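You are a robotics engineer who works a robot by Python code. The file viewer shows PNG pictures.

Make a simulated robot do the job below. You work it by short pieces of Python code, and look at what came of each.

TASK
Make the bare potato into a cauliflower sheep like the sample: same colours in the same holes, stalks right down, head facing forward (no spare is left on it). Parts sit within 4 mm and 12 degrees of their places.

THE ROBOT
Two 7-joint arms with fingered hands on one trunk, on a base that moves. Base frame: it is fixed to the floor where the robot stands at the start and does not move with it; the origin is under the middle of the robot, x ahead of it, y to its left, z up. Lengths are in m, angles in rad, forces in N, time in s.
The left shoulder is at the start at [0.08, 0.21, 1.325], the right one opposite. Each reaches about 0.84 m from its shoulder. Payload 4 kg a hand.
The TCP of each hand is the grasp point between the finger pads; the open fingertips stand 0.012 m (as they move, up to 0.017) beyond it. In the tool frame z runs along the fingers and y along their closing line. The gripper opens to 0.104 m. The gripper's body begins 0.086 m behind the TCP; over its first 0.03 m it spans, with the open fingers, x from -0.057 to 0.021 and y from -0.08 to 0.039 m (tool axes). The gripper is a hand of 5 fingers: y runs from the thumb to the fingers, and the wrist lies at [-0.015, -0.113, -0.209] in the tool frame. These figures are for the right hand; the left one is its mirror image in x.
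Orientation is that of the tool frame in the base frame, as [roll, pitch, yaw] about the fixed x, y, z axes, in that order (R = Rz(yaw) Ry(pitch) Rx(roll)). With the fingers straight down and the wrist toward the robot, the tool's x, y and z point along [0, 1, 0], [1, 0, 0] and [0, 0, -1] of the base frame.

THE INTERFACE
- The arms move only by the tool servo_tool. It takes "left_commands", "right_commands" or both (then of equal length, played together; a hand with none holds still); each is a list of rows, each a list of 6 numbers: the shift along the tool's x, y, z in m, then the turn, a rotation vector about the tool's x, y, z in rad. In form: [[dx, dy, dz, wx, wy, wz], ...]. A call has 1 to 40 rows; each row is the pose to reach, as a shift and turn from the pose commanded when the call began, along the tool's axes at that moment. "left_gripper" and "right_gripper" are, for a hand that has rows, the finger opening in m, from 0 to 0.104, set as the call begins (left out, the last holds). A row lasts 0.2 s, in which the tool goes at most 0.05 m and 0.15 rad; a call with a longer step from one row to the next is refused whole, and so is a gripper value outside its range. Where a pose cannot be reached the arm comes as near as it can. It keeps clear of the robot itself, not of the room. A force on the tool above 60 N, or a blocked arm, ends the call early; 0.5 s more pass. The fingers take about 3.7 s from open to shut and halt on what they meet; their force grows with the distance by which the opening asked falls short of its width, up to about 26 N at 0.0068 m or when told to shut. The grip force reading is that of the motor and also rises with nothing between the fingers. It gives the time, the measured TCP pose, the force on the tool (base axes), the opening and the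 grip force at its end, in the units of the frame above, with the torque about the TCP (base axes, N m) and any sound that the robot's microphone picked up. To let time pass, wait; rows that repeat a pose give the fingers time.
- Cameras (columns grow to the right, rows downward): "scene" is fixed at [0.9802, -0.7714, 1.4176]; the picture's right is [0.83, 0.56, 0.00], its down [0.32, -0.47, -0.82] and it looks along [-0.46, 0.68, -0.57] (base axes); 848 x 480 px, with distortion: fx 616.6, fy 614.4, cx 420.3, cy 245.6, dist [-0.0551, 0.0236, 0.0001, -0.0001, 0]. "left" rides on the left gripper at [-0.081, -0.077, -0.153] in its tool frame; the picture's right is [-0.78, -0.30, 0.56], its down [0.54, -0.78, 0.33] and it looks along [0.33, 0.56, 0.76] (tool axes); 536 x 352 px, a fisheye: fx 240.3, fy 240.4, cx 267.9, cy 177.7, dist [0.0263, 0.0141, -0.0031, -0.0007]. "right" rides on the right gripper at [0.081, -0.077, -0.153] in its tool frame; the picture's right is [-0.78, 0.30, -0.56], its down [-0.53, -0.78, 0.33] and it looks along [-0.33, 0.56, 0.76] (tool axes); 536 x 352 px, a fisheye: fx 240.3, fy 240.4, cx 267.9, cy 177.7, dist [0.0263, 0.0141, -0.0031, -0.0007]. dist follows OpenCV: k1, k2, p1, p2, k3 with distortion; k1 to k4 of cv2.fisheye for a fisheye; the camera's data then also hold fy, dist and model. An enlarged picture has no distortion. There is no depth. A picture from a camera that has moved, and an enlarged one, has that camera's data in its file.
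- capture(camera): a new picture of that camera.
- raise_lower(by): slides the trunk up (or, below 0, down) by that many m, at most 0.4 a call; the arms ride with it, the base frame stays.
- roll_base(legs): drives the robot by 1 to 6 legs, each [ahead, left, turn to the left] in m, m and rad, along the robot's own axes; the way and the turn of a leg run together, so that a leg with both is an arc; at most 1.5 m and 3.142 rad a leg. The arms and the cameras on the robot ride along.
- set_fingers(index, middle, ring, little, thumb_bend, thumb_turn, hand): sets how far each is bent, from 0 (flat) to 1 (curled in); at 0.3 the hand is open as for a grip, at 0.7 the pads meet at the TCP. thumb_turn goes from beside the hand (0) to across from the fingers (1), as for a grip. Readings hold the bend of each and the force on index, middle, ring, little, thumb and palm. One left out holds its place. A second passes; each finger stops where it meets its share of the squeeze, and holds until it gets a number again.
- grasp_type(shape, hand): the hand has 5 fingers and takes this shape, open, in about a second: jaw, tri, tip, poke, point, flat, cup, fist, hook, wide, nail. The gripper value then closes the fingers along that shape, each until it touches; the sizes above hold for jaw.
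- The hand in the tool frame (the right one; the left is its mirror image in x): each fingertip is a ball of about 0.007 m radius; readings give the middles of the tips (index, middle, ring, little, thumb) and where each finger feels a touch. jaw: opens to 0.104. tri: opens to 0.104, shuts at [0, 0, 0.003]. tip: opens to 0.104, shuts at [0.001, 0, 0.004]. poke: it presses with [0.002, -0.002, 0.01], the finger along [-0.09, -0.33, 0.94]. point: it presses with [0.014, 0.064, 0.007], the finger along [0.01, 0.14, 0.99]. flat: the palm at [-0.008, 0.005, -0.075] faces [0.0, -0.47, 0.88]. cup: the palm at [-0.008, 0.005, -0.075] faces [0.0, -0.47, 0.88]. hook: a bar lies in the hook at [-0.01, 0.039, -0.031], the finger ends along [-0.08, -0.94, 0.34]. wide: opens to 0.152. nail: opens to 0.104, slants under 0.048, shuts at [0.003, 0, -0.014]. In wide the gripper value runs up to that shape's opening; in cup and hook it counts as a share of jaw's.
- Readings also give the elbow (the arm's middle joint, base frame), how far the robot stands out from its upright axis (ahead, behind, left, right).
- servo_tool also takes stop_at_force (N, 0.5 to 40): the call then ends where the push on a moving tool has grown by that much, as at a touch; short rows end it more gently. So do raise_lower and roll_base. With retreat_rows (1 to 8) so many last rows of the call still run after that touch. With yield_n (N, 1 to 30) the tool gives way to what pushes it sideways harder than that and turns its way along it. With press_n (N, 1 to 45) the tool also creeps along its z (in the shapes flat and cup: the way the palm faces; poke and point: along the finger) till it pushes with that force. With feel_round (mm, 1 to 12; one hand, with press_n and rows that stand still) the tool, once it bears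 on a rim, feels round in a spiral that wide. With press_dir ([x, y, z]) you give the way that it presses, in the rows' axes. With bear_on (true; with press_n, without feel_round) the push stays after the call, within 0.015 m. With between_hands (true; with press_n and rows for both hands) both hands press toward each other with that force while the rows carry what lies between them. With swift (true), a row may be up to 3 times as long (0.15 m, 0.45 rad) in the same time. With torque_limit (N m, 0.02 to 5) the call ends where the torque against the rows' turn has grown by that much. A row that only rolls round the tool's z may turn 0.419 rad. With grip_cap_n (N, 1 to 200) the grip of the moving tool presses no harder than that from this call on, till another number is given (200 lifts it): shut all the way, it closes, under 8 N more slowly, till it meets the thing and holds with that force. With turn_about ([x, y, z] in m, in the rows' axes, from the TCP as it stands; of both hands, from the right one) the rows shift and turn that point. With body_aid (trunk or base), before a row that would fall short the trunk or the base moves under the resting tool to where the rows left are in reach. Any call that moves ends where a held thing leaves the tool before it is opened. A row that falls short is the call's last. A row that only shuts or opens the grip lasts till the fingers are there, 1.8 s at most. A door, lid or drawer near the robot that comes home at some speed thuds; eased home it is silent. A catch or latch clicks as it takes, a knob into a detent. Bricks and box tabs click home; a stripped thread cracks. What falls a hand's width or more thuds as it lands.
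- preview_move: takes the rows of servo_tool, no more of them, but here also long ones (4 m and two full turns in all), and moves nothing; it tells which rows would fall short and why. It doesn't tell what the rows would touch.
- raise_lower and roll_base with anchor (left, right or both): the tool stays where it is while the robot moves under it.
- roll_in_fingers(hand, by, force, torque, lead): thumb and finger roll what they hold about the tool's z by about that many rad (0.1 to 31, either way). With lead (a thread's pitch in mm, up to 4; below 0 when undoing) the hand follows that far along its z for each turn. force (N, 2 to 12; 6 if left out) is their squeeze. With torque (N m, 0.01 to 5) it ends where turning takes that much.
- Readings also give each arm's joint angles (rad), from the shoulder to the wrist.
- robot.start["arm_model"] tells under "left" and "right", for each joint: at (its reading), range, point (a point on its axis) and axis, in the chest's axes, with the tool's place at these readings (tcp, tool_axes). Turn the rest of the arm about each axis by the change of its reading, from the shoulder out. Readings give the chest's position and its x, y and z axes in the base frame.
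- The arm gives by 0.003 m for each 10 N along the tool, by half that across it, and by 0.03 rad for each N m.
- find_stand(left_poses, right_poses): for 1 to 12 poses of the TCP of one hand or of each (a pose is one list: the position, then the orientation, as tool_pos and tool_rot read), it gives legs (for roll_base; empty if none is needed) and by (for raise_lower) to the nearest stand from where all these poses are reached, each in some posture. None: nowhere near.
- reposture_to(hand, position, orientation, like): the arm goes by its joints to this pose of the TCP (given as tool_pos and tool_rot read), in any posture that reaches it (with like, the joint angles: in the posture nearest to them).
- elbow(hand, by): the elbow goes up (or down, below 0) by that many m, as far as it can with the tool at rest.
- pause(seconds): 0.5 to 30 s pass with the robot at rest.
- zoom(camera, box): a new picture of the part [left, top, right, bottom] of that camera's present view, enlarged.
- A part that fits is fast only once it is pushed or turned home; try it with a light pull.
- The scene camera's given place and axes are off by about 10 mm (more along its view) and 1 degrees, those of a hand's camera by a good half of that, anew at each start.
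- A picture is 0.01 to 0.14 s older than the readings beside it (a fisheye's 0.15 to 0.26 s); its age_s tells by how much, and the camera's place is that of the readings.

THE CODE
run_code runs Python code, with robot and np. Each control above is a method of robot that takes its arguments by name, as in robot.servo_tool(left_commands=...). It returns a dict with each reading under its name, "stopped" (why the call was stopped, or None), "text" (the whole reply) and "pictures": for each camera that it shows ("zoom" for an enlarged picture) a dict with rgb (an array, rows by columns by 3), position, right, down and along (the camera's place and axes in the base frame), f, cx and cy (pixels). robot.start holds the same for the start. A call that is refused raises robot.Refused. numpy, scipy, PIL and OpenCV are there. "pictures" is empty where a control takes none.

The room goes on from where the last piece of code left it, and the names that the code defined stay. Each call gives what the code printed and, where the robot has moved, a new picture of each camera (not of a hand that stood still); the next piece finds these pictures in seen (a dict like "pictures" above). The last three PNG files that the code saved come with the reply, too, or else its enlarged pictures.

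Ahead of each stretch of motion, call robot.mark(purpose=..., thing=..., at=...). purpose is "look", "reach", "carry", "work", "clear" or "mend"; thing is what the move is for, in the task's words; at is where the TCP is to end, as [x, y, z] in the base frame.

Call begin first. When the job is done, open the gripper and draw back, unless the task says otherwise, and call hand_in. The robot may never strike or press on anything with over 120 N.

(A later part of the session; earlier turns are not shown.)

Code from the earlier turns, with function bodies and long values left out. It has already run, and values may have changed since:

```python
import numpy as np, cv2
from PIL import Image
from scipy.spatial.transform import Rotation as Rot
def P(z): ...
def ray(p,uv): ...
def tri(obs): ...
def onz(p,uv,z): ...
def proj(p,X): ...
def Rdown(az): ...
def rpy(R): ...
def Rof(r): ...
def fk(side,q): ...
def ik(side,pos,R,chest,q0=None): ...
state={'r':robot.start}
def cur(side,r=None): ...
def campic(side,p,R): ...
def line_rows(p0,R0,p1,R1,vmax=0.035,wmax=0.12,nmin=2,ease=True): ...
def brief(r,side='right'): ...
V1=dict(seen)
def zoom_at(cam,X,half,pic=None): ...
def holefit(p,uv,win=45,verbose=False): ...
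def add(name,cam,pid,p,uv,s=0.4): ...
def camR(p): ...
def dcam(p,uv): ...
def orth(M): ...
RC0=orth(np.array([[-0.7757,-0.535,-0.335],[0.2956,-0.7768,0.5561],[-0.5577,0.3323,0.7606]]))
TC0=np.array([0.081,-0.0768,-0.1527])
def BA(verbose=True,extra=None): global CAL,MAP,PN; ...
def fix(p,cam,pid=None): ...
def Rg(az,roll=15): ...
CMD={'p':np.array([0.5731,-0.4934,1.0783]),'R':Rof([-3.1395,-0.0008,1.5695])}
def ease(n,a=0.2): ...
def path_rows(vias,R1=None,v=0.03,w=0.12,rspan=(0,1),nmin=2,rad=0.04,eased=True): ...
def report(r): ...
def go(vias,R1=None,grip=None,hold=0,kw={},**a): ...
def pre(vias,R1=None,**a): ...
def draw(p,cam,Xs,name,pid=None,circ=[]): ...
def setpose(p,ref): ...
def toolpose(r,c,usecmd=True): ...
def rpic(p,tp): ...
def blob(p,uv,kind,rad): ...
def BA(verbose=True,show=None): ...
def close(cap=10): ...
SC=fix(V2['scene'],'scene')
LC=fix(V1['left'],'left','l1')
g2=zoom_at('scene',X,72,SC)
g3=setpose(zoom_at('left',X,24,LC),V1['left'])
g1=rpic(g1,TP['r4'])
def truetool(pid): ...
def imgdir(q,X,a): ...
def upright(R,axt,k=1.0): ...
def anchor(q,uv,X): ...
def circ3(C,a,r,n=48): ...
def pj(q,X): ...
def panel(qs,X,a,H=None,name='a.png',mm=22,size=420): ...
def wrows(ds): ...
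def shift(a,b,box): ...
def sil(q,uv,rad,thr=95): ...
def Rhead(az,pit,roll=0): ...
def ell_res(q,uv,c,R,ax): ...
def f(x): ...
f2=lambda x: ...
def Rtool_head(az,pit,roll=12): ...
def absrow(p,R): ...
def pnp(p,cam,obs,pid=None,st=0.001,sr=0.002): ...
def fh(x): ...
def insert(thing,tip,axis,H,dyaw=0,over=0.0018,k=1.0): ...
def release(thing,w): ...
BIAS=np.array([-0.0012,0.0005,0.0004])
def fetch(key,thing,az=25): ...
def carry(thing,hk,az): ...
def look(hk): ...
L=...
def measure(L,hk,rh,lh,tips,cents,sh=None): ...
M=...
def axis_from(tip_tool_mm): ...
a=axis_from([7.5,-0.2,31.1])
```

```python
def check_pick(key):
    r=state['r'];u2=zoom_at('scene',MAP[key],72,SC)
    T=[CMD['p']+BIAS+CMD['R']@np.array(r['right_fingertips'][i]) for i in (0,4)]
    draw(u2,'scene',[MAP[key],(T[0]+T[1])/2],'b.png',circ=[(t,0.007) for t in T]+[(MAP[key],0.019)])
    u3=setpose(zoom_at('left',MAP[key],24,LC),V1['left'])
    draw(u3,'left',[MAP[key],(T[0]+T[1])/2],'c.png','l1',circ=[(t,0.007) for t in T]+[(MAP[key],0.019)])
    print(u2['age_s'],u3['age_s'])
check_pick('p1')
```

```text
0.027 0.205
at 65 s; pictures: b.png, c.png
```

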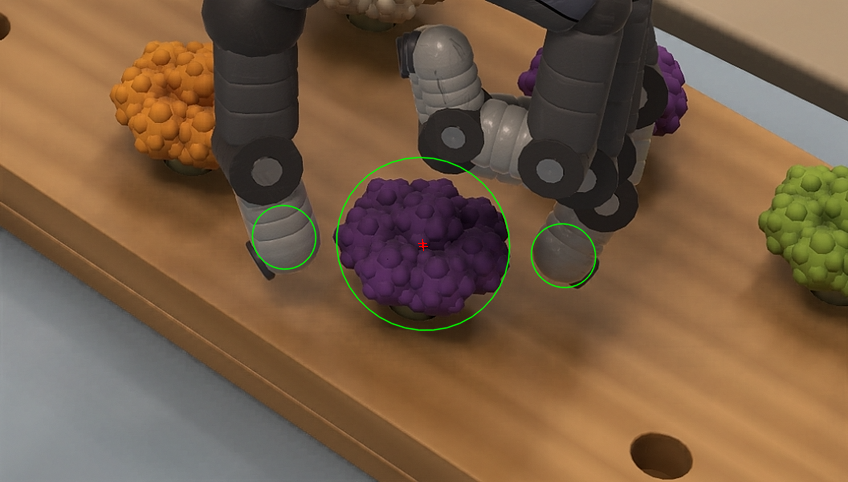

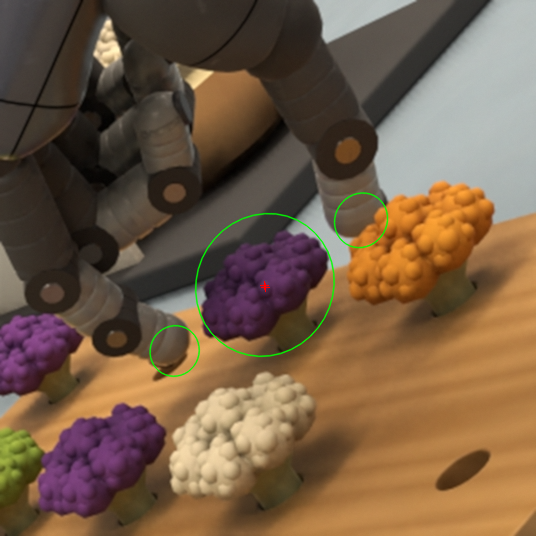

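```python
TIPF=np.array([0.0072,-0.0002,0.031])
r=close(12)
if 0.029<r['right_gripper_width']<0.037:
    r=carry('purple floret','h5',42);L=look('h5')
```

```text
t 66.5 stopped None
   tool_pos [0.7715, -0.1963, 0.8405]
   tool_rot [-3.139, 0.26, 2.128]
   force [-0.7, -0.2, -0.3]
   ft_torque [-0.02, -0.01, 0.02]
   gripper_width 0.0336
   finger_force 12.1
   finger forces [10.4, 0.0, 0.1, 0.0, 10.3, 0.0]
   joint angles [-0.387, 0.332, 0.026, 1.218, -0.12, -0.867, -0.243]
   read-cmd [-0.6  0.2  0.2  0.2  3.1 -2. ] tips [0.0, 0.024, 0.0041] [0.0001, -0.0243, 0.0031]
   + left_mean force [0.06, -0.03, -0.13]
   + right_mean force [-0.08, 0.14, 0.08]
   + right_touch [[0.001, 0.0194, 0.004], None, None, None, [0.0, -0.0186, 0.0035]]
   + right joints allow a turn about the tool's z of [1.92, -1.745]
    
18 every row is in reach
right fingertips at the last pose, as now bent (base frame): [[0.657, -0.488, 0.893], [0.632, -0.501, 0.95], [0.64, -0.514, 0.962], [0.645, -0.521, 0.971], [0.622, -0.52, 0.894]]
20 rows
t 70.7 stopped None
   tool_pos [0.6397, -0.5037, 0.8977]
   tool_rot [3.139, 0.261, 2.299]
   force [-0.5, -0.4, -0.8]
   ft_torque [0.01, -0.01, 0.0]
   gripper_width 0.033
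   finger_force 12.2
   finger forces [10.3, 0.1, 0.1, 0.0, 10.3, 0.0]
   joint angles [0.284, 0.101, 0.445, 1.681, 0.578, -1.461, -1.525]
   read-cmd [-1.2 -0.1  1.5  2.3 -1.3 -4.2] tips [0.0007, 0.0226, 0.0037] [0.0001, -0.0243, 0.0031]
   + left_mean force [-0.23, 0.37, 0.03]
   + right_mean force [0.21, 0.37, -0.15]
   + right_touch [[0.0002, 0.0181, 0.0046], None, None, None, [-0.0002, -0.0176, 0.0031]]
   + right joints allow a turn about the tool's z of [4.887, -3.316]
    
cam-cmd [-0.2  0.1  1.4 -0.5 -0.8 -2.2]
pred hole [220.8 283.2] tip [275.9 277.6]
pred hole [437.1 427.7] tip [427.3 369.6]
pred hole [264.3 352.9] tip [245.9 307.6]
at 71 s; pictures: scene, right, 151_zoom.png, 152_zoom.png, 153_zoom.png
```

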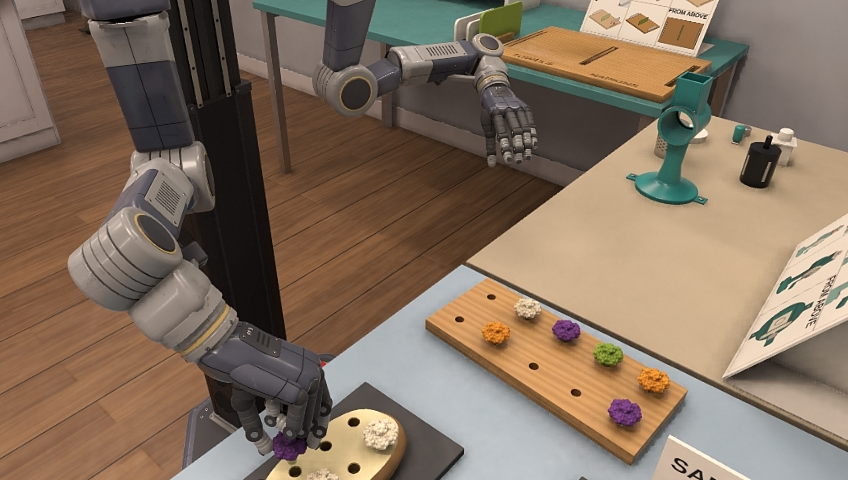

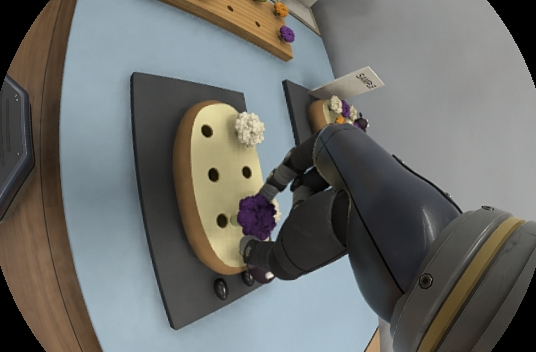

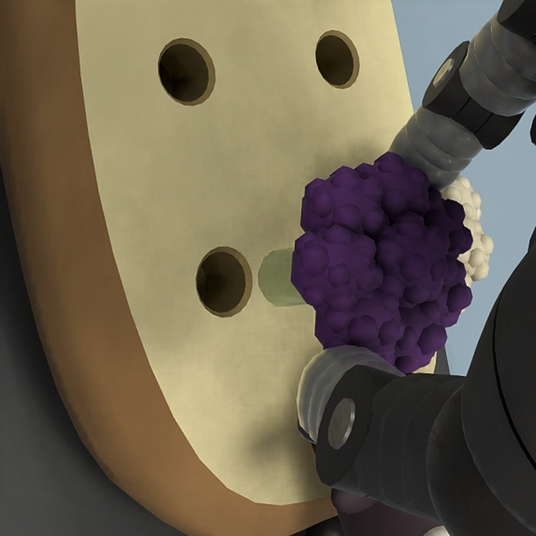

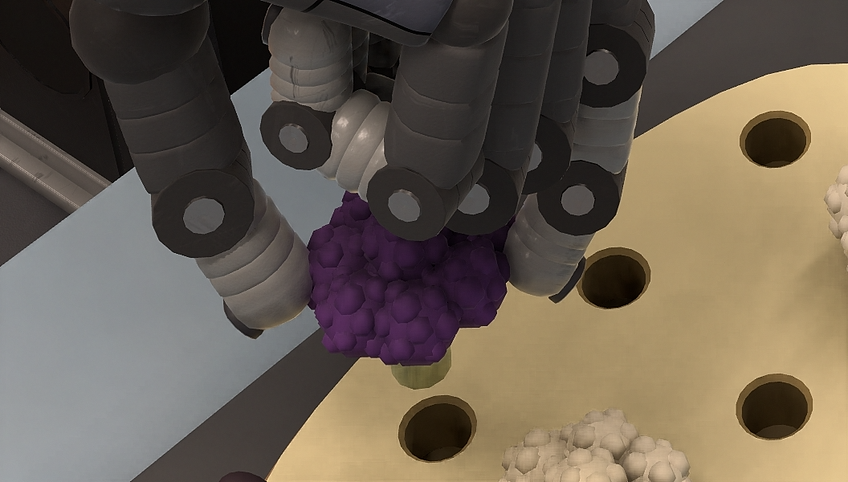

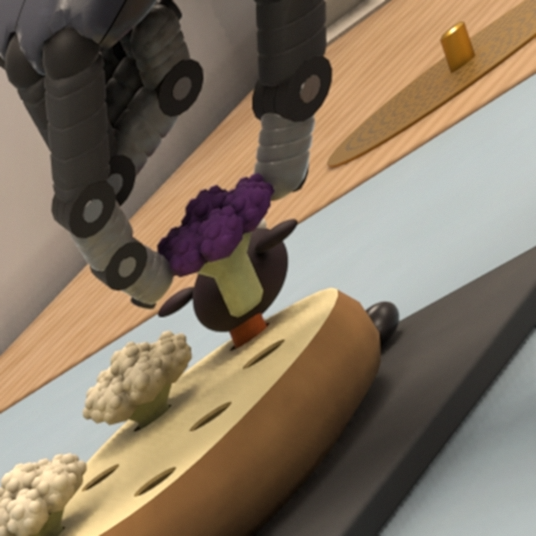

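```python
M=measure(L,'h5',dict(h5=(223.5,281.5),h3=holefit(L[0],(186,71),44),h4=holefit(L[0],(337,59),38)),dict(h5=(264,354),h3=(210.5,416.5),h1=(155,481.5),h4=(99,479)),[(280,277.5),(421,366),(247,308)],[(381,266),(411,272),(216,226)],sh=(437.5,428.5))
```

```text
pnp right [-0.8 -0.   0.3  0.3  0.  -0.5] res 0.07536042809776211
pnp left [ 0.5 -0.7 -0.4 -0.5 -0.3 -0.8] res 0.4313384535816201
tip-hole [-0.73 -0.21 17.46] [0.53 0.54 0.58]
axis [ 0.2  -0.   27.97] [0.42 0.88 0.97]
true-cmd [-1.3 -0.   1.2] centre in tool [ 0.5 -0.3  4.2] tip in tool [ 7.9 -0.5 31.2]
at 71 s; pictures: a.png
```

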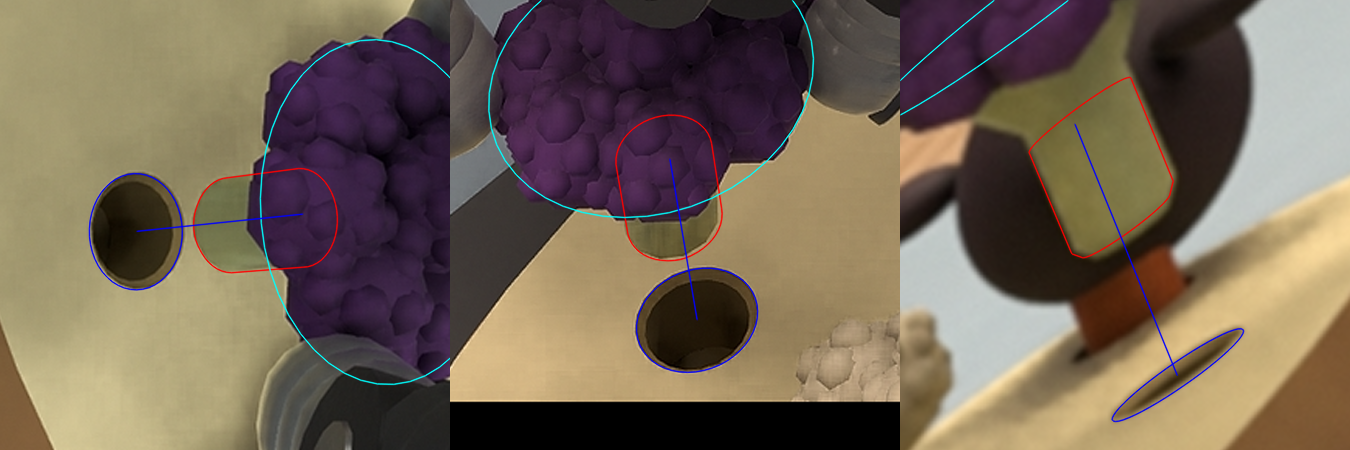

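```python
r=insert('purple floret',M[0]+[-0.0001,0,-0.0004],M[1],M[2])
v3=setpose(zoom_at('left',M[2]+[0,0,0.015],22,LC),V1['left'])
v1=robot.zoom(camera='right',box=[180,160,290,270])['pictures']['zoom']
v2=zoom_at('scene',M[2]+[0,0,0.015],72,SC)
```

```text
t 72.7 stopped None
   tool_pos [0.6406, -0.5031, 0.8671]
   tool_rot [3.138, 0.267, 2.297]
   force [-0.2, 0.1, 4.2]
   ft_torque [-0.01, -0.01, -0.01]
   gripper_width 0.033
   finger_force 11.9
   finger forces [10.6, 0.1, 0.0, 0.0, 10.6, 0.0]
   joint angles [0.281, 0.077, 0.442, 1.595, 0.597, -1.365, -1.581]
   read-cmd [-0.9  0.3  3.7 -1.5  1.1 -5.9] tips [0.0007, 0.0226, 0.0037] [0.0001, -0.0243, 0.0031]
   + right_touch [[-0.0001, 0.0182, 0.0038], None, None, None, [0.0006, -0.0187, 0.0035]]
   + right joints allow a turn about the tool's z of [4.887, -3.491]
at 73 s; pictures: scene, right, 156_zoom.png, 157_zoom.png, 158_zoom.png
```

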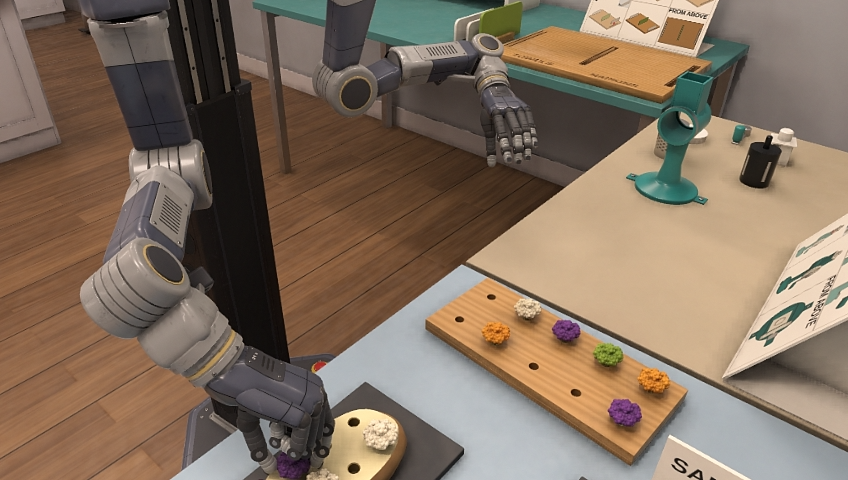

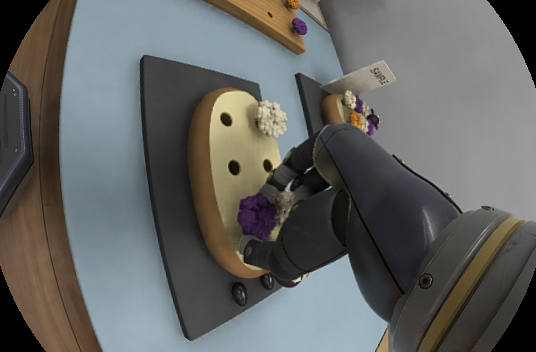

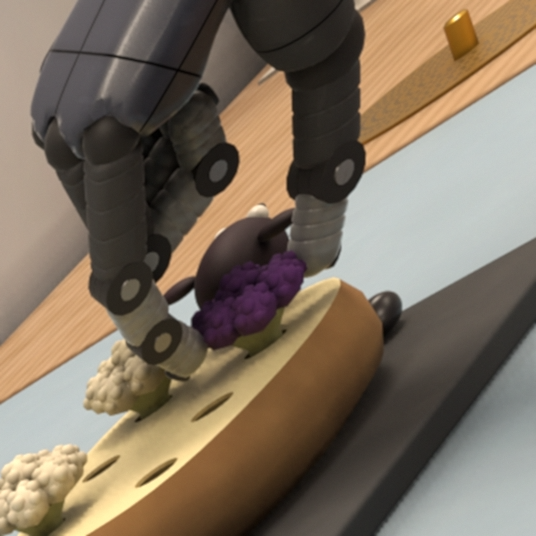

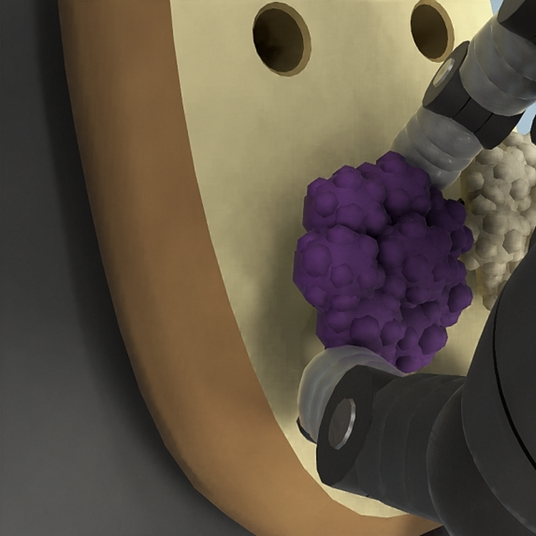

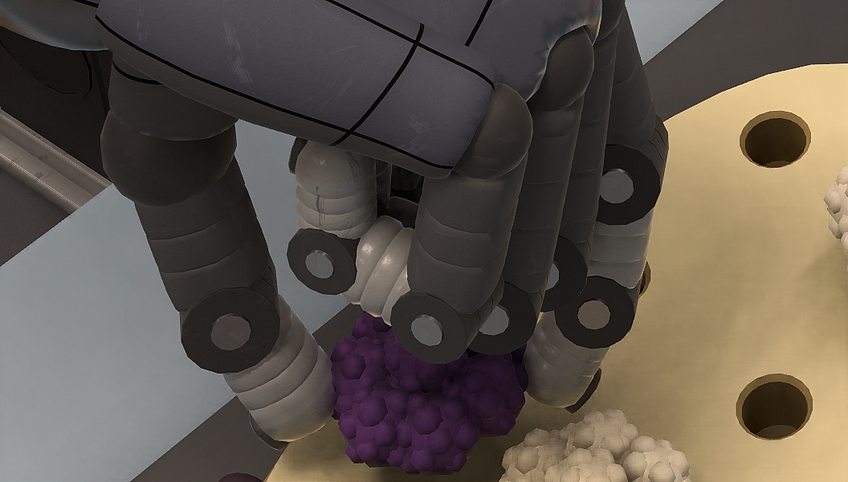

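```python
r=release('purple floret',0.040)
r=fetch('p3','purple floret',az=25)
check_pick('p3')
u3=setpose(zoom_at('left',MAP['h6']+[0,0,0.015],22,LC),V1['left']);Image.fromarray(u3['rgb']).save('a.png')
```

```text
t 73.8 stopped None
   tool_pos [0.6403, -0.5041, 0.8645]
   tool_rot [3.139, 0.262, 2.299]
   force [-0.5, -0.3, 0.8]
   ft_torque [-0.01, 0.0, 0.0]
   gripper_width 0.04
   finger_force 0.2
   finger forces [0.1, 0.1, 0.0, 0.0, 0.1, 0.0]
   joint angles [0.281, 0.075, 0.442, 1.592, 0.597, -1.363, -1.581]
   read-cmd [-1.2 -0.7  1.1  1.6  5.1 -4.2] tips [-0.0006, 0.0259, 0.0037] [-0.0007, -0.0266, 0.0024]
   + left_mean force [-0.01, -0.02, -0.05]
   + right_mean force [-0.27, -0.01, 1.77]
   + right joints allow a turn about the tool's z of [4.887, -3.491]
    
21 every row is in reach
right fingertips at the last pose, as now bent (base frame): [[0.808, -0.115, 0.837], [0.778, -0.12, 0.899], [0.782, -0.135, 0.91], [0.786, -0.144, 0.918], [0.76, -0.138, 0.839]]
21 rows
t 78.4 stopped None
   tool_pos [0.7843, -0.1254, 0.8405]
   tool_rot [-3.137, 0.266, 2.008]
   force [-0.2, 0.1, 0.1]
   ft_torque [-0.02, 0.02, 0.02]
   gripper_width 0.0485
   finger_force 0.1
   finger forces [0.0, 0.1, 0.0, 0.1, 0.1, 0.0]
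   joint angles [-0.527, 0.497, -0.037, 0.995, -0.354, -0.89, 0.176]
   read-cmd [-1.2  0.6  0.2 -5.7  2.2 -0.3] tips [0.0, 0.0305, 0.0038] [-0.0001, -0.0318, 0.002]
   + right joints allow a turn about the tool's z of [1.222, -1.396]
    
0.016 0.194
at 78 s; pictures: scene, right, b.png, c.png, a.png
```

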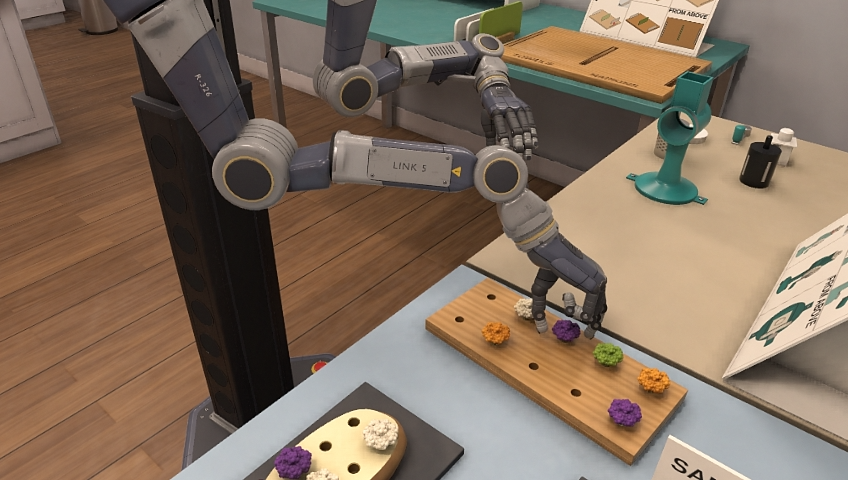

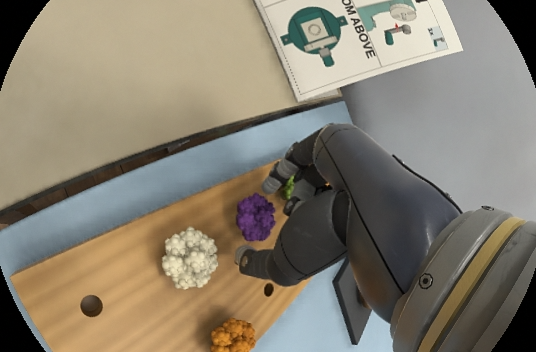

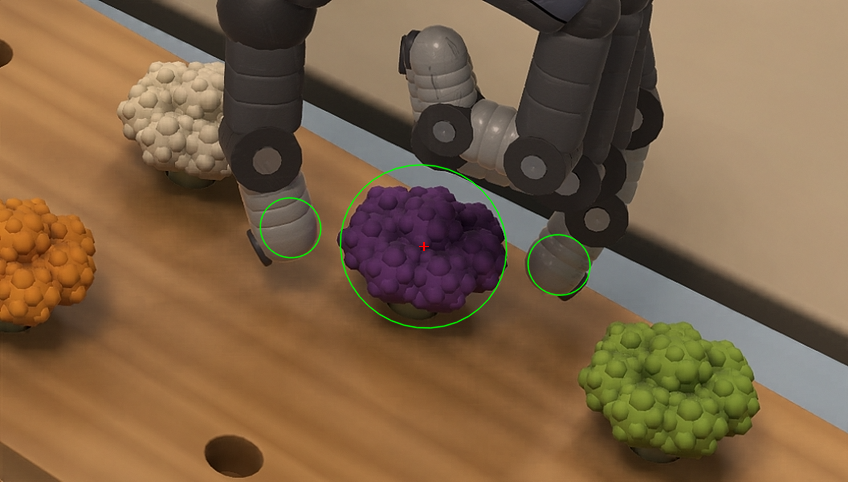

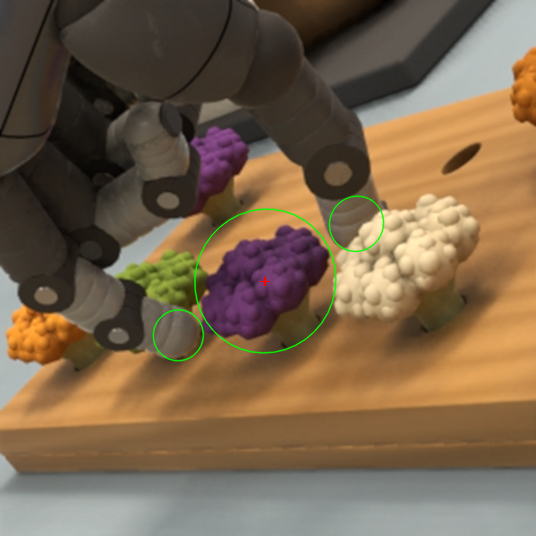

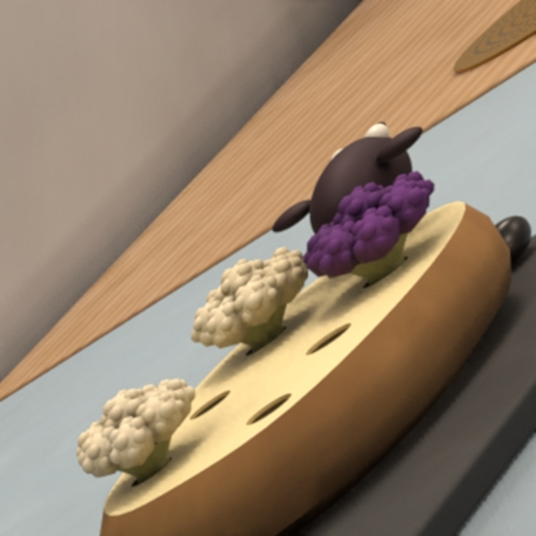

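```python
TIPF=np.array([0.0075,-0.0003,0.031])
r=close(12)
if 0.029<r['right_gripper_width']<0.037:
    r=carry('purple floret','h4',15);L=look('h4')
```

```text
t 79.9 stopped None
   tool_pos [0.7844, -0.1254, 0.8408]
   tool_rot [-3.137, 0.266, 2.008]
   force [1.1, 0.2, -0.1]
   ft_torque [0.01, 0.03, 0.04]
   gripper_width 0.0354
   finger_force 11.9
   finger forces [10.4, 0.0, 0.0, 0.1, 10.4, 0.1]
   joint angles [-0.527, 0.497, -0.037, 0.995, -0.354, -0.89, 0.176]
   read-cmd [-1.1  0.6  0.5 -5.7  2.2 -0.3] tips [0.0009, 0.0225, 0.0034] [0.001, -0.0242, 0.0022]
   + left_mean force [0.07, 0.11, -0.03]
   + right_mean force [0.17, -0.12, -0.13]
   + right_touch [[-0.0014, 0.0178, 0.004], None, None, None, [0.001, -0.0191, 0.002]]
   + right joints allow a turn about the tool's z of [1.222, -1.396]
    
19 every row is in reach
right fingertips at the last pose, as now bent (base frame): [[0.71, -0.46, 0.894], [0.683, -0.46, 0.95], [0.683, -0.475, 0.961], [0.684, -0.484, 0.97], [0.664, -0.471, 0.895]]
21 rows
t 84.3 stopped None
   tool_pos [0.6866, -0.465, 0.8975]
   tool_rot [-3.14, 0.264, 1.832]
   force [-0.2, 0.6, -0.1]
   ft_torque [0.01, 0.01, 0.0]
   gripper_width 0.0345
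   finger_force 11.4
   finger forces [9.7, 0.0, 0.1, 0.0, 9.7, 0.1]
   joint angles [0.044, 0.052, 0.316, 1.724, 0.188, -1.114, -0.742]
   read-cmd [-2.4  0.7  1.2 -2.5  0.9 -1. ] tips [0.0003, 0.0231, 0.0046] [0.0011, -0.0239, 0.0034]
   + left_mean force [-0.12, -0.34, -0.48]
   + right_mean force [0.53, 0.36, -0.54]
   + right_touch [[0.0009, 0.0181, 0.0038], None, None, None, [0.0009, -0.0192, 0.002]]
   + right joints allow a turn about the tool's z of [3.665, -3.316]
    
cam-cmd [-1.1 -0.5  0.8 -2.5  2.  -1. ]
pred hole [222.3 281.8] tip [277.6 276.4]
pred hole [433.9 408.9] tip [429.2 350.5]
pred hole [273.6 355.6] tip [251.8 308.6]
at 84 s; pictures: scene, right, 170_zoom.png, 171_zoom.png, 172_zoom.png
```

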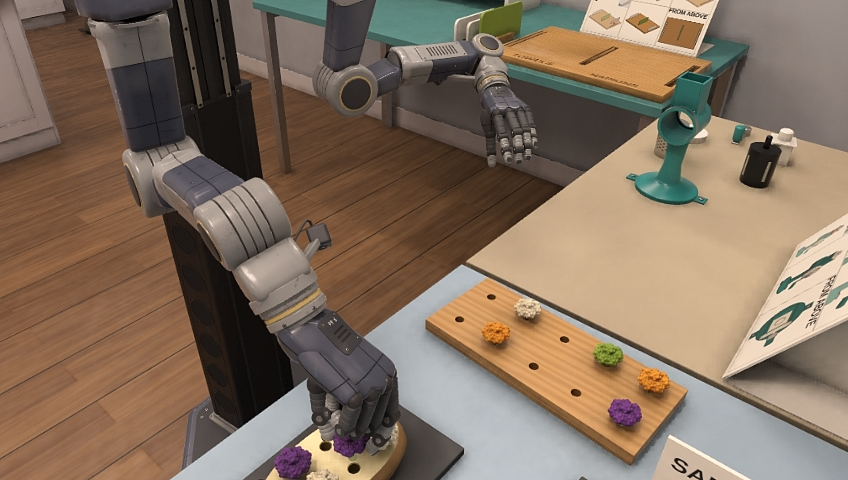

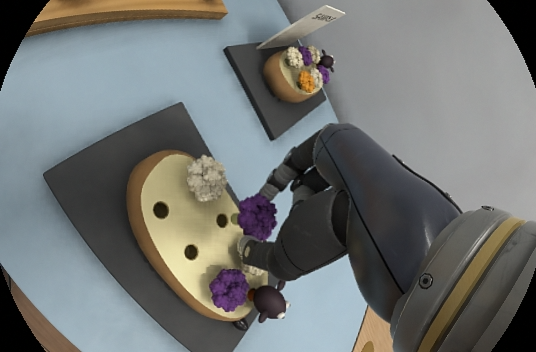

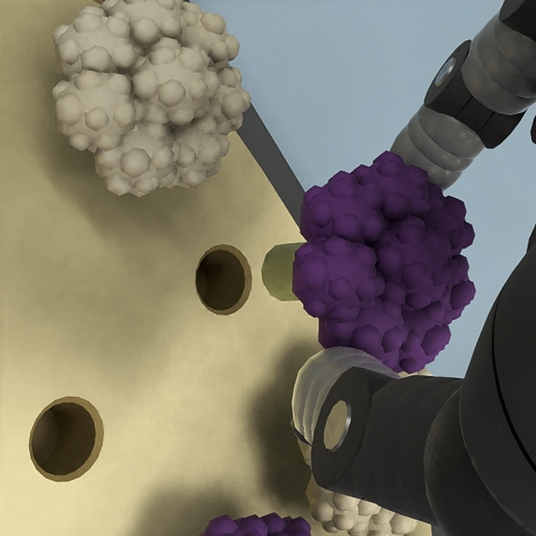

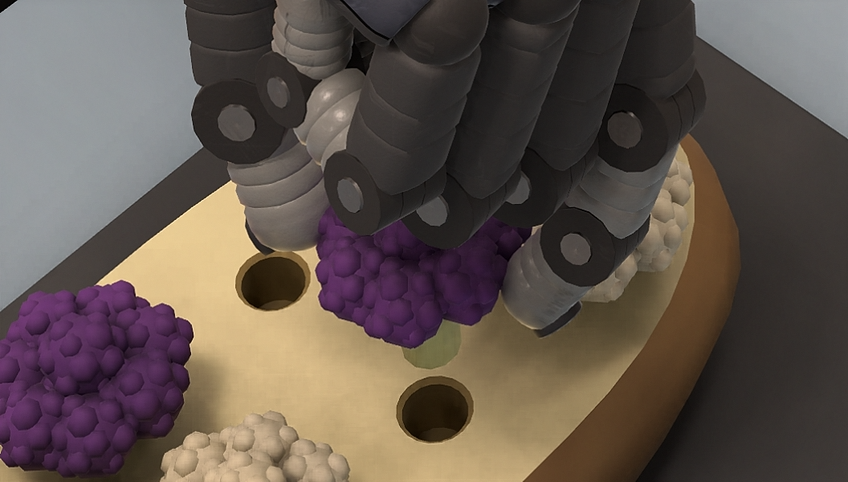

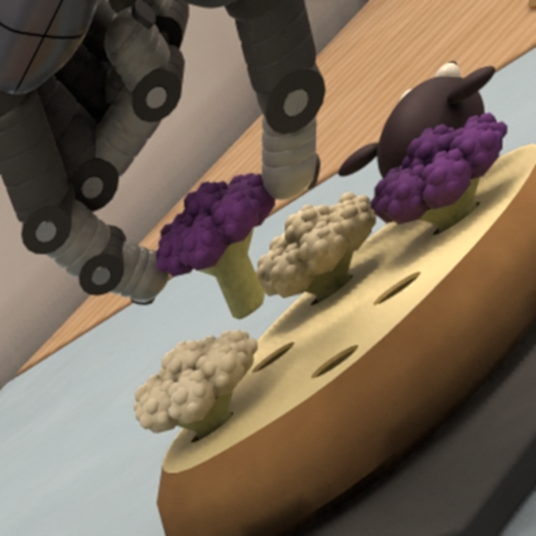

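```python
M=measure(L,'h4',dict(h4=(223,279.5),h3=(66.5,438.5)),dict(h4=(273,357),h3=(397.5,289.5),h1=(335,361.5)),[(284,272),(431.5,345),(248,308)],[(383,264),(421,250),(216,225)],sh=(435,410))
```

```text
pnp right [-0.7  0.   0.4 -0.1  0.1 -0.2] res 0.07669675740590298
pnp left [ 0.2 -0.   0.1 -0.9  1.  -0.3] res 0.2268025017782005
tip-hole [ 0.28  0.29 18.49] [0.22 0.22 0.34]
axis [-0.78 -0.36 27.16] [0.37 0.41 0.59]
true-cmd [-1.9  0.1  1. ] centre in tool [0.5 0.  3.9] tip in tool [ 7.7  0.9 30.1]
at 84 s; pictures: a.png
```

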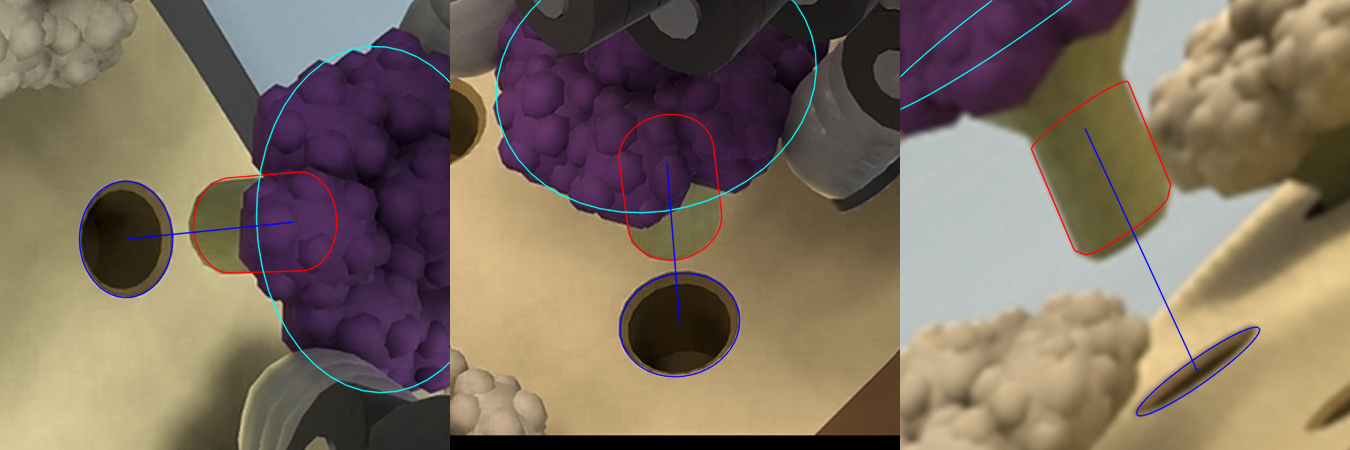

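```python
r=insert('purple floret',M[0]+[0,0,-0.0007],M[1],M[2])
v3=setpose(zoom_at('left',M[2]+[0,0,0.015],22,LC),V1['left'])
v1=robot.zoom(camera='right',box=[180,160,290,270])['pictures']['zoom']
```

```text
t 86.2 stopped None
   tool_pos [0.6887, -0.4658, 0.866]
   tool_rot [-3.112, 0.272, 1.838]
   force [-1.1, 1.0, 3.3]
   ft_torque [-0.04, 0.06, 0.01]
   gripper_width 0.0346
   finger_force 11.6
   finger forces [10.2, 0.0, 0.0, 0.0, 11.0, 0.1]
   joint angles [0.037, 0.045, 0.305, 1.628, 0.168, -1.025, -0.742]
   read-cmd [-1.  -0.2  3.3 -4.3 -3.9 -2.3] tips [0.0003, 0.0231, 0.0046] [0.0, -0.0239, 0.0021]
   + right_touch [[0.0001, 0.0175, 0.0045], None, None, None, [0.0002, -0.0186, 0.0021]]
   + right joints allow a turn about the tool's z of [3.491, -2.793]
at 86 s; pictures: scene, right, 175_zoom.png, 176_zoom.png
```

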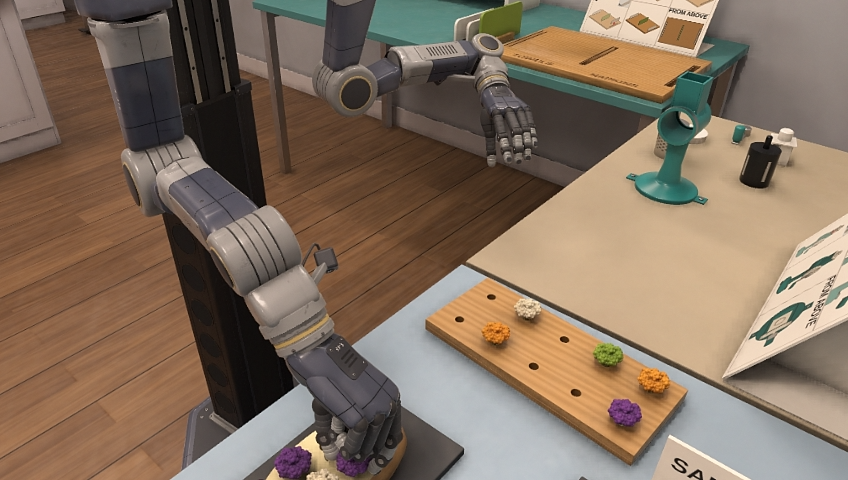

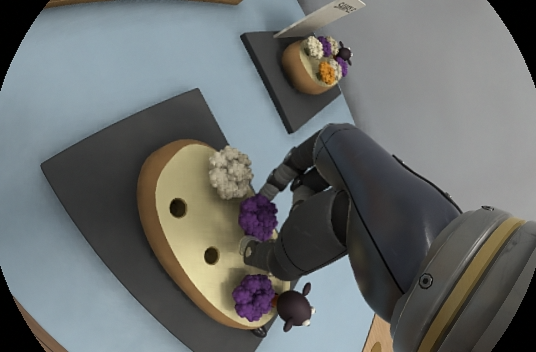

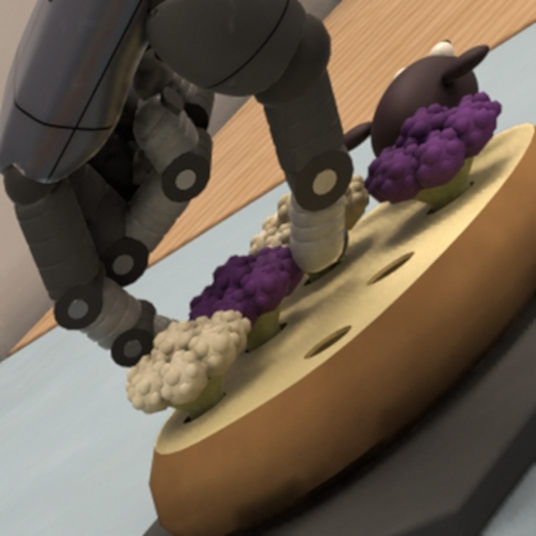

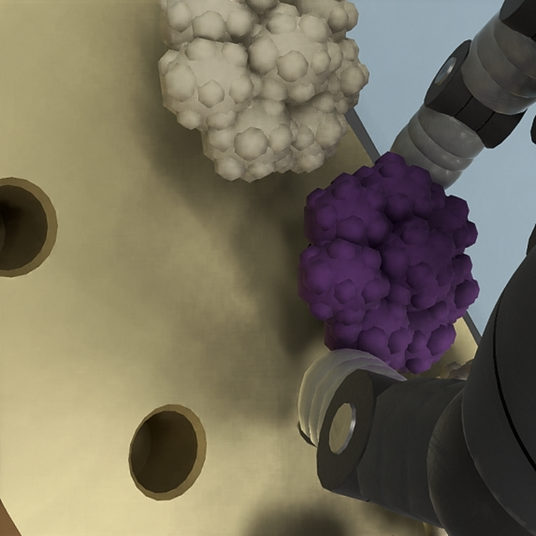

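```python
r=release('purple floret',0.041)
r=fetch('w3','white floret',az=30)
check_pick('w3')
u3=setpose(zoom_at('left',MAP['h6']+[0,0,0.015],22,LC),V1['left']);Image.fromarray(u3['rgb']).save('a.png')
p,R=truetool('r4')
def ontool(q,uv,x):
    o,d=ray(q,uv);o=R.T@(o-p);d=R.T@d;return ((o+d*(x-o[0])/d[0])*1000).round(1)
for n,a,b in (('index DIP',(558,157),(86,317)),('thumb IP',(294,147),(365,68)),('middle DIP',None,(145,65))):
    print(n,a and ontool(fix(g2,'scene'),a,-0.007),ontool(fix(g3,'left','l1'),b,0.009))
print(tri([(fix(g1,'right','r4'),(381,55)),(fix(g3,'left','l1'),(86,317))]),R.T@(tri([(fix(g1,'right','r4'),(381,55)),(fix(g3,'left','l1'),(86,317))])[0]-p))
```

```text
t 88.2 stopped None
   tool_pos [0.6885, -0.4659, 0.8663]
   tool_rot [-3.112, 0.271, 1.838]
   force [0.0, 0.7, -0.9]
   ft_torque [0.03, -0.04, -0.02]
   gripper_width 0.0384
   finger_force 0.1
   finger forces [0.1, 0.0, 0.0, 0.0, 0.0, 0.1]
   joint angles [0.037, 0.047, 0.305, 1.632, 0.166, -1.031, -0.74]
   read-cmd [-1.2 -0.3  3.6 -3.3 -3.7 -2.3] tips [0.0, 0.0261, 0.0035] [-0.0004, -0.0275, 0.0033]
   + left_mean force [-0.18, 0.04, 0.02]
   + right_mean force [-0.17, 0.15, 0.29]
   + right joints allow a turn about the tool's z of [3.491, -2.793]
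    
19 every row is in reach
right fingertips at the last pose, as now bent (base frame): [[0.743, -0.101, 0.837], [0.714, -0.109, 0.898], [0.72, -0.122, 0.909], [0.724, -0.132, 0.917], [0.697, -0.129, 0.838]]
19 rows
t 92.3 stopped None
   tool_pos [0.7199, -0.1137, 0.8411]
   tool_rot [-3.136, 0.263, 2.095]
   force [0.6, -0.2, -0.9]
   ft_torque [0.02, 0.0, 0.02]
   gripper_width 0.0481
   finger_force 0.1
   finger forces [0.0, 0.1, 0.0, 0.0, 0.0, 0.1]
   joint angles [-0.525, 0.321, -0.159, 1.237, -0.319, -0.958, 0.18]
   read-cmd [-1.6  0.1  0.8 -3.7  4.1 -0.8] tips [-0.0007, 0.0312, 0.0038] [-0.0003, -0.0328, 0.0037]
   + right joints allow a turn about the tool's z of [1.571, -1.92]
    
0.043 0.221
index DIP [ -7.   29.5 -13.1] [  9.   31.3 -10.6]
thumb IP [ -7.  -31.9 -18.3] [  9.  -34.9 -17.3]
middle DIP None [  9.   -1.8 -45.8]
(array([ 0.6585, -0.1432,  0.8983]), [np.float64(0.0002736647213926029), np.float64(0.00027366472139275045)]) [ 0.0087  0.0311 -0.0102]
at 92 s; pictures: scene, right, b.png, c.png, a.png
```

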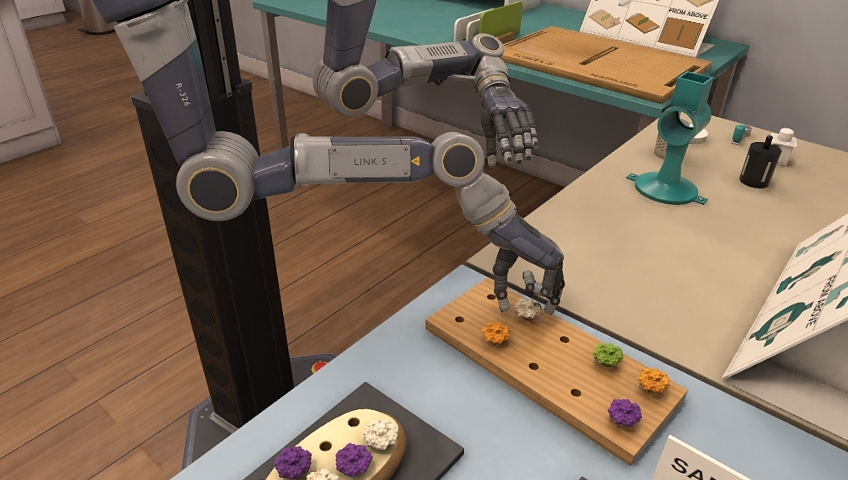

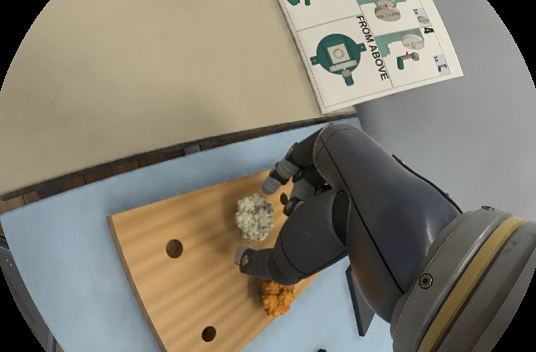

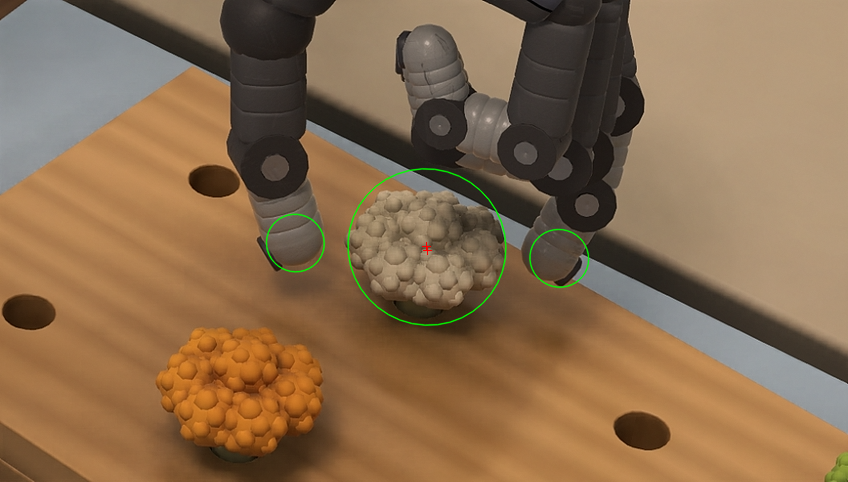

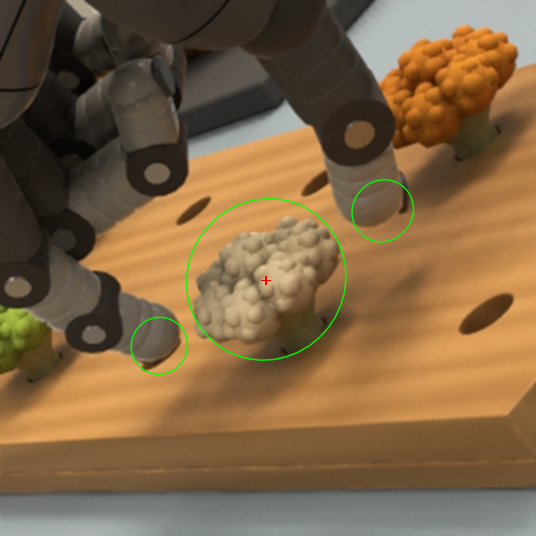

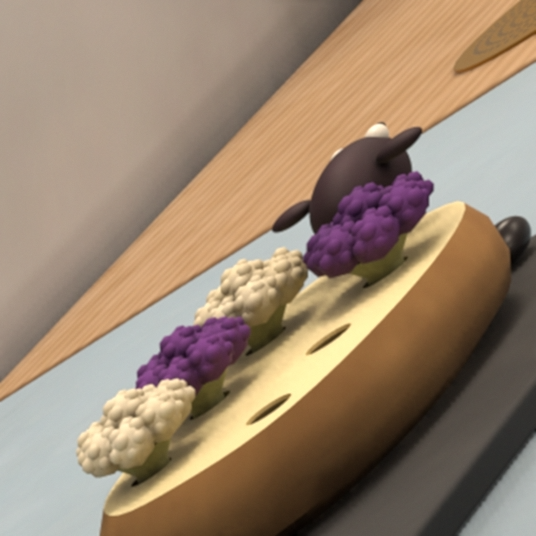

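```python
r=close(12)
if 0.029<r['right_gripper_width']<0.038:
    r=carry('white floret','h3',39);L=look('h3')
```

```text
t 93.8 stopped None
   tool_pos [0.7198, -0.1138, 0.8412]
   tool_rot [-3.138, 0.263, 2.094]
   force [0.3, 0.7, -0.2]
   ft_torque [0.03, 0.01, -0.04]
   gripper_width 0.0336
   finger_force 11.8
   finger forces [10.8, 0.0, 0.0, 0.0, 10.9, 0.0]
   joint angles [-0.525, 0.319, -0.159, 1.237, -0.319, -0.958, 0.18]
   read-cmd [-1.7 -0.   0.9 -2.8  2.4 -1.3] tips [0.0002, 0.0224, 0.0038] [-0.0003, -0.0233, 0.0031]
   + left_mean force [-0.19, 0.07, 0.2]
   + right_mean force [0.1, 0.15, 0.09]
   + right_touch [[-0.0001, 0.0183, 0.0035], None, None, None, [-0.0003, -0.0185, 0.0026]]
   + right joints allow a turn about the tool's z of [1.571, -1.92]
    
19 every row is in reach
right fingertips at the last pose, as now bent (base frame): [[0.662, -0.447, 0.893], [0.639, -0.458, 0.951], [0.644, -0.471, 0.961], [0.65, -0.478, 0.97], [0.626, -0.476, 0.894]]
21 rows
t 98.2 stopped None
   tool_pos [0.6435, -0.4603, 0.8983]
   tool_rot [-3.138, 0.261, 2.247]
   force [-0.1, 0.9, 0.2]
   ft_torque [0.01, 0.01, 0.0]
   gripper_width 0.0321
   finger_force 12.2
   finger forces [10.6, 0.0, 0.1, 0.1, 10.6, 0.1]
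   joint angles [0.173, 0.005, 0.375, 1.768, 0.532, -1.335, -1.323]
   read-cmd [-2.4  0.7  2.  -1.6  3.2 -5.4] tips [0.0002, 0.0224, 0.0038] [-0.0003, -0.0233, 0.0031]
   + left_mean force [0.02, -0.07, 0.27]
   + right_mean force [0.62, -0.39, -0.48]
   + right_touch [[-0.0001, 0.0178, 0.0041], None, None, None, [0.0003, -0.0195, 0.0024]]
   + right joints allow a turn about the tool's z of [4.712, -1.222]
    
cam-cmd [-2.9 -0.3  1.  -1.7  5.7 -6.7]
pred hole [224.7 280.6] tip [279.6 275.2]
pred hole [434.1 307.9] tip [427.2 249.7]
pred hole [267.4 358.1] tip [247.  310.3]
at 98 s; pictures: scene, right, 188_zoom.png, 189_zoom.png, 190_zoom.png
```

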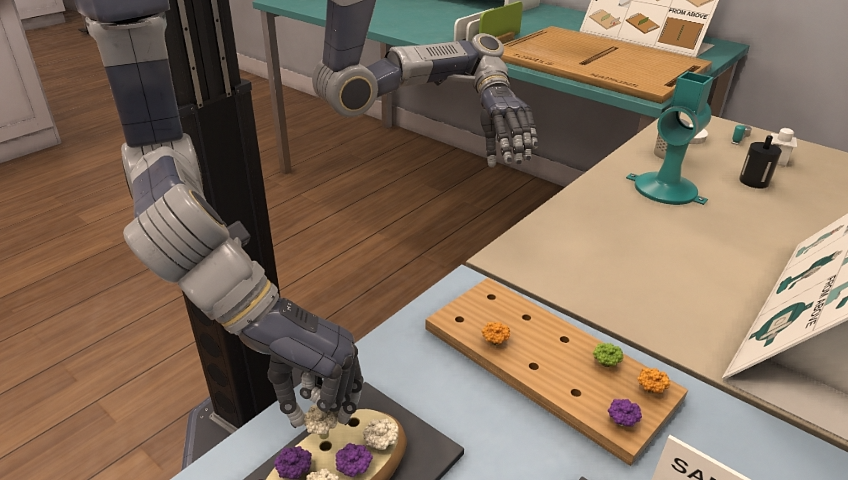

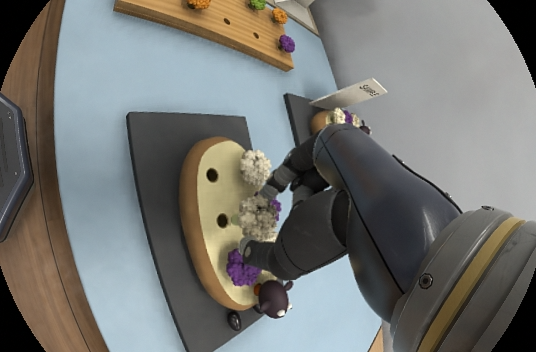

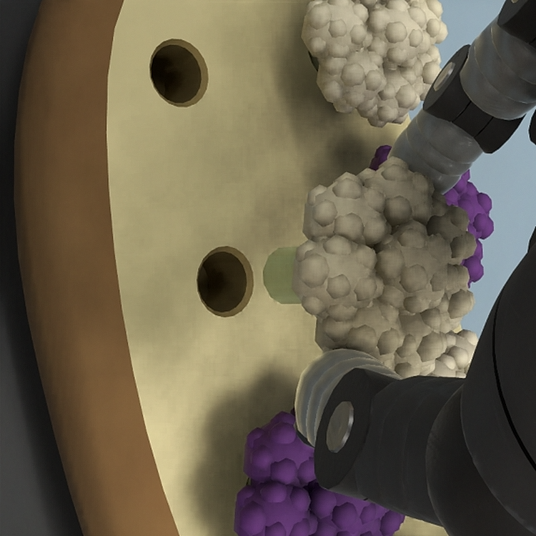

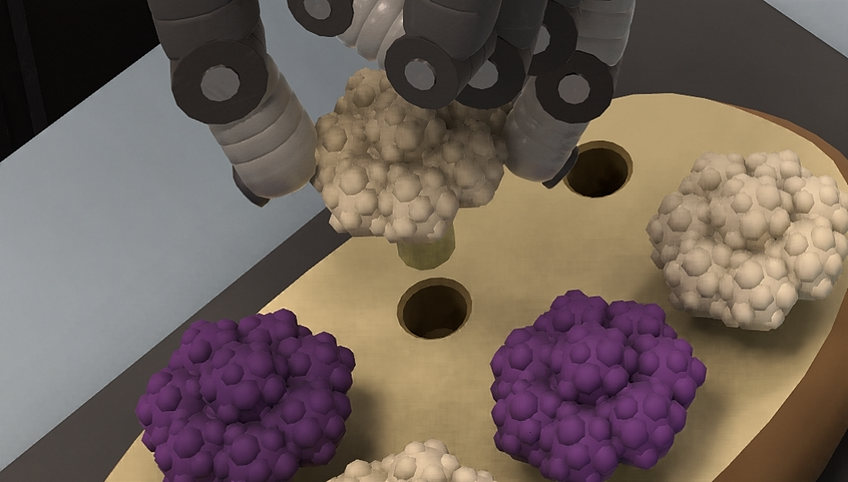

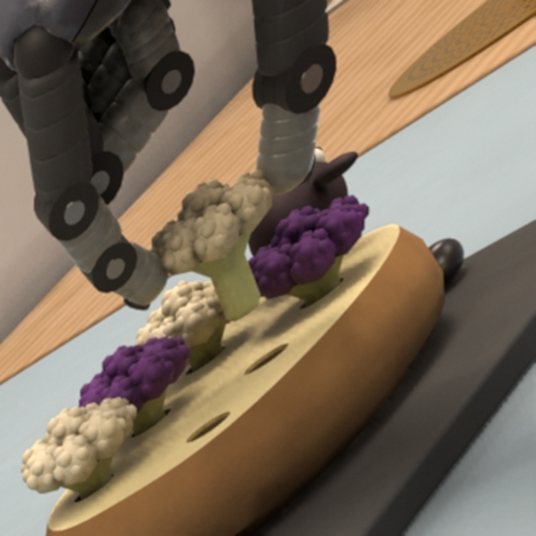

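```python
M=measure(L,'h3',dict(h3=(225,281.5),h1=holefit(L[0],(178,72),44)),dict(h3=(267,359),h1=(208.5,427)),[(285,275.5),(426.5,246),(243,311)],[(384,267),(413,153),(212,225)],sh=(434.5,308.5))
```

```text
pnp right [ 0.   0.2  0.1  0.3 -0.1 -0.2] res 0.05186646440016873
pnp left [-0.1  0.  -0.1 -0.4  0.2 -0.1] res 0.07503976771114362
tip-hole [ 0.37  0.05 17.97] [0.19 0.54 0.59]
axis [-0.58 -0.56 27.53] [0.52 0.49 0.61]
true-cmd [-1.7  0.3  1. ] centre in tool [-0.2 -0.2  4.2] tip in tool [ 7.   0.6 30.8]
at 98 s; pictures: a.png
```

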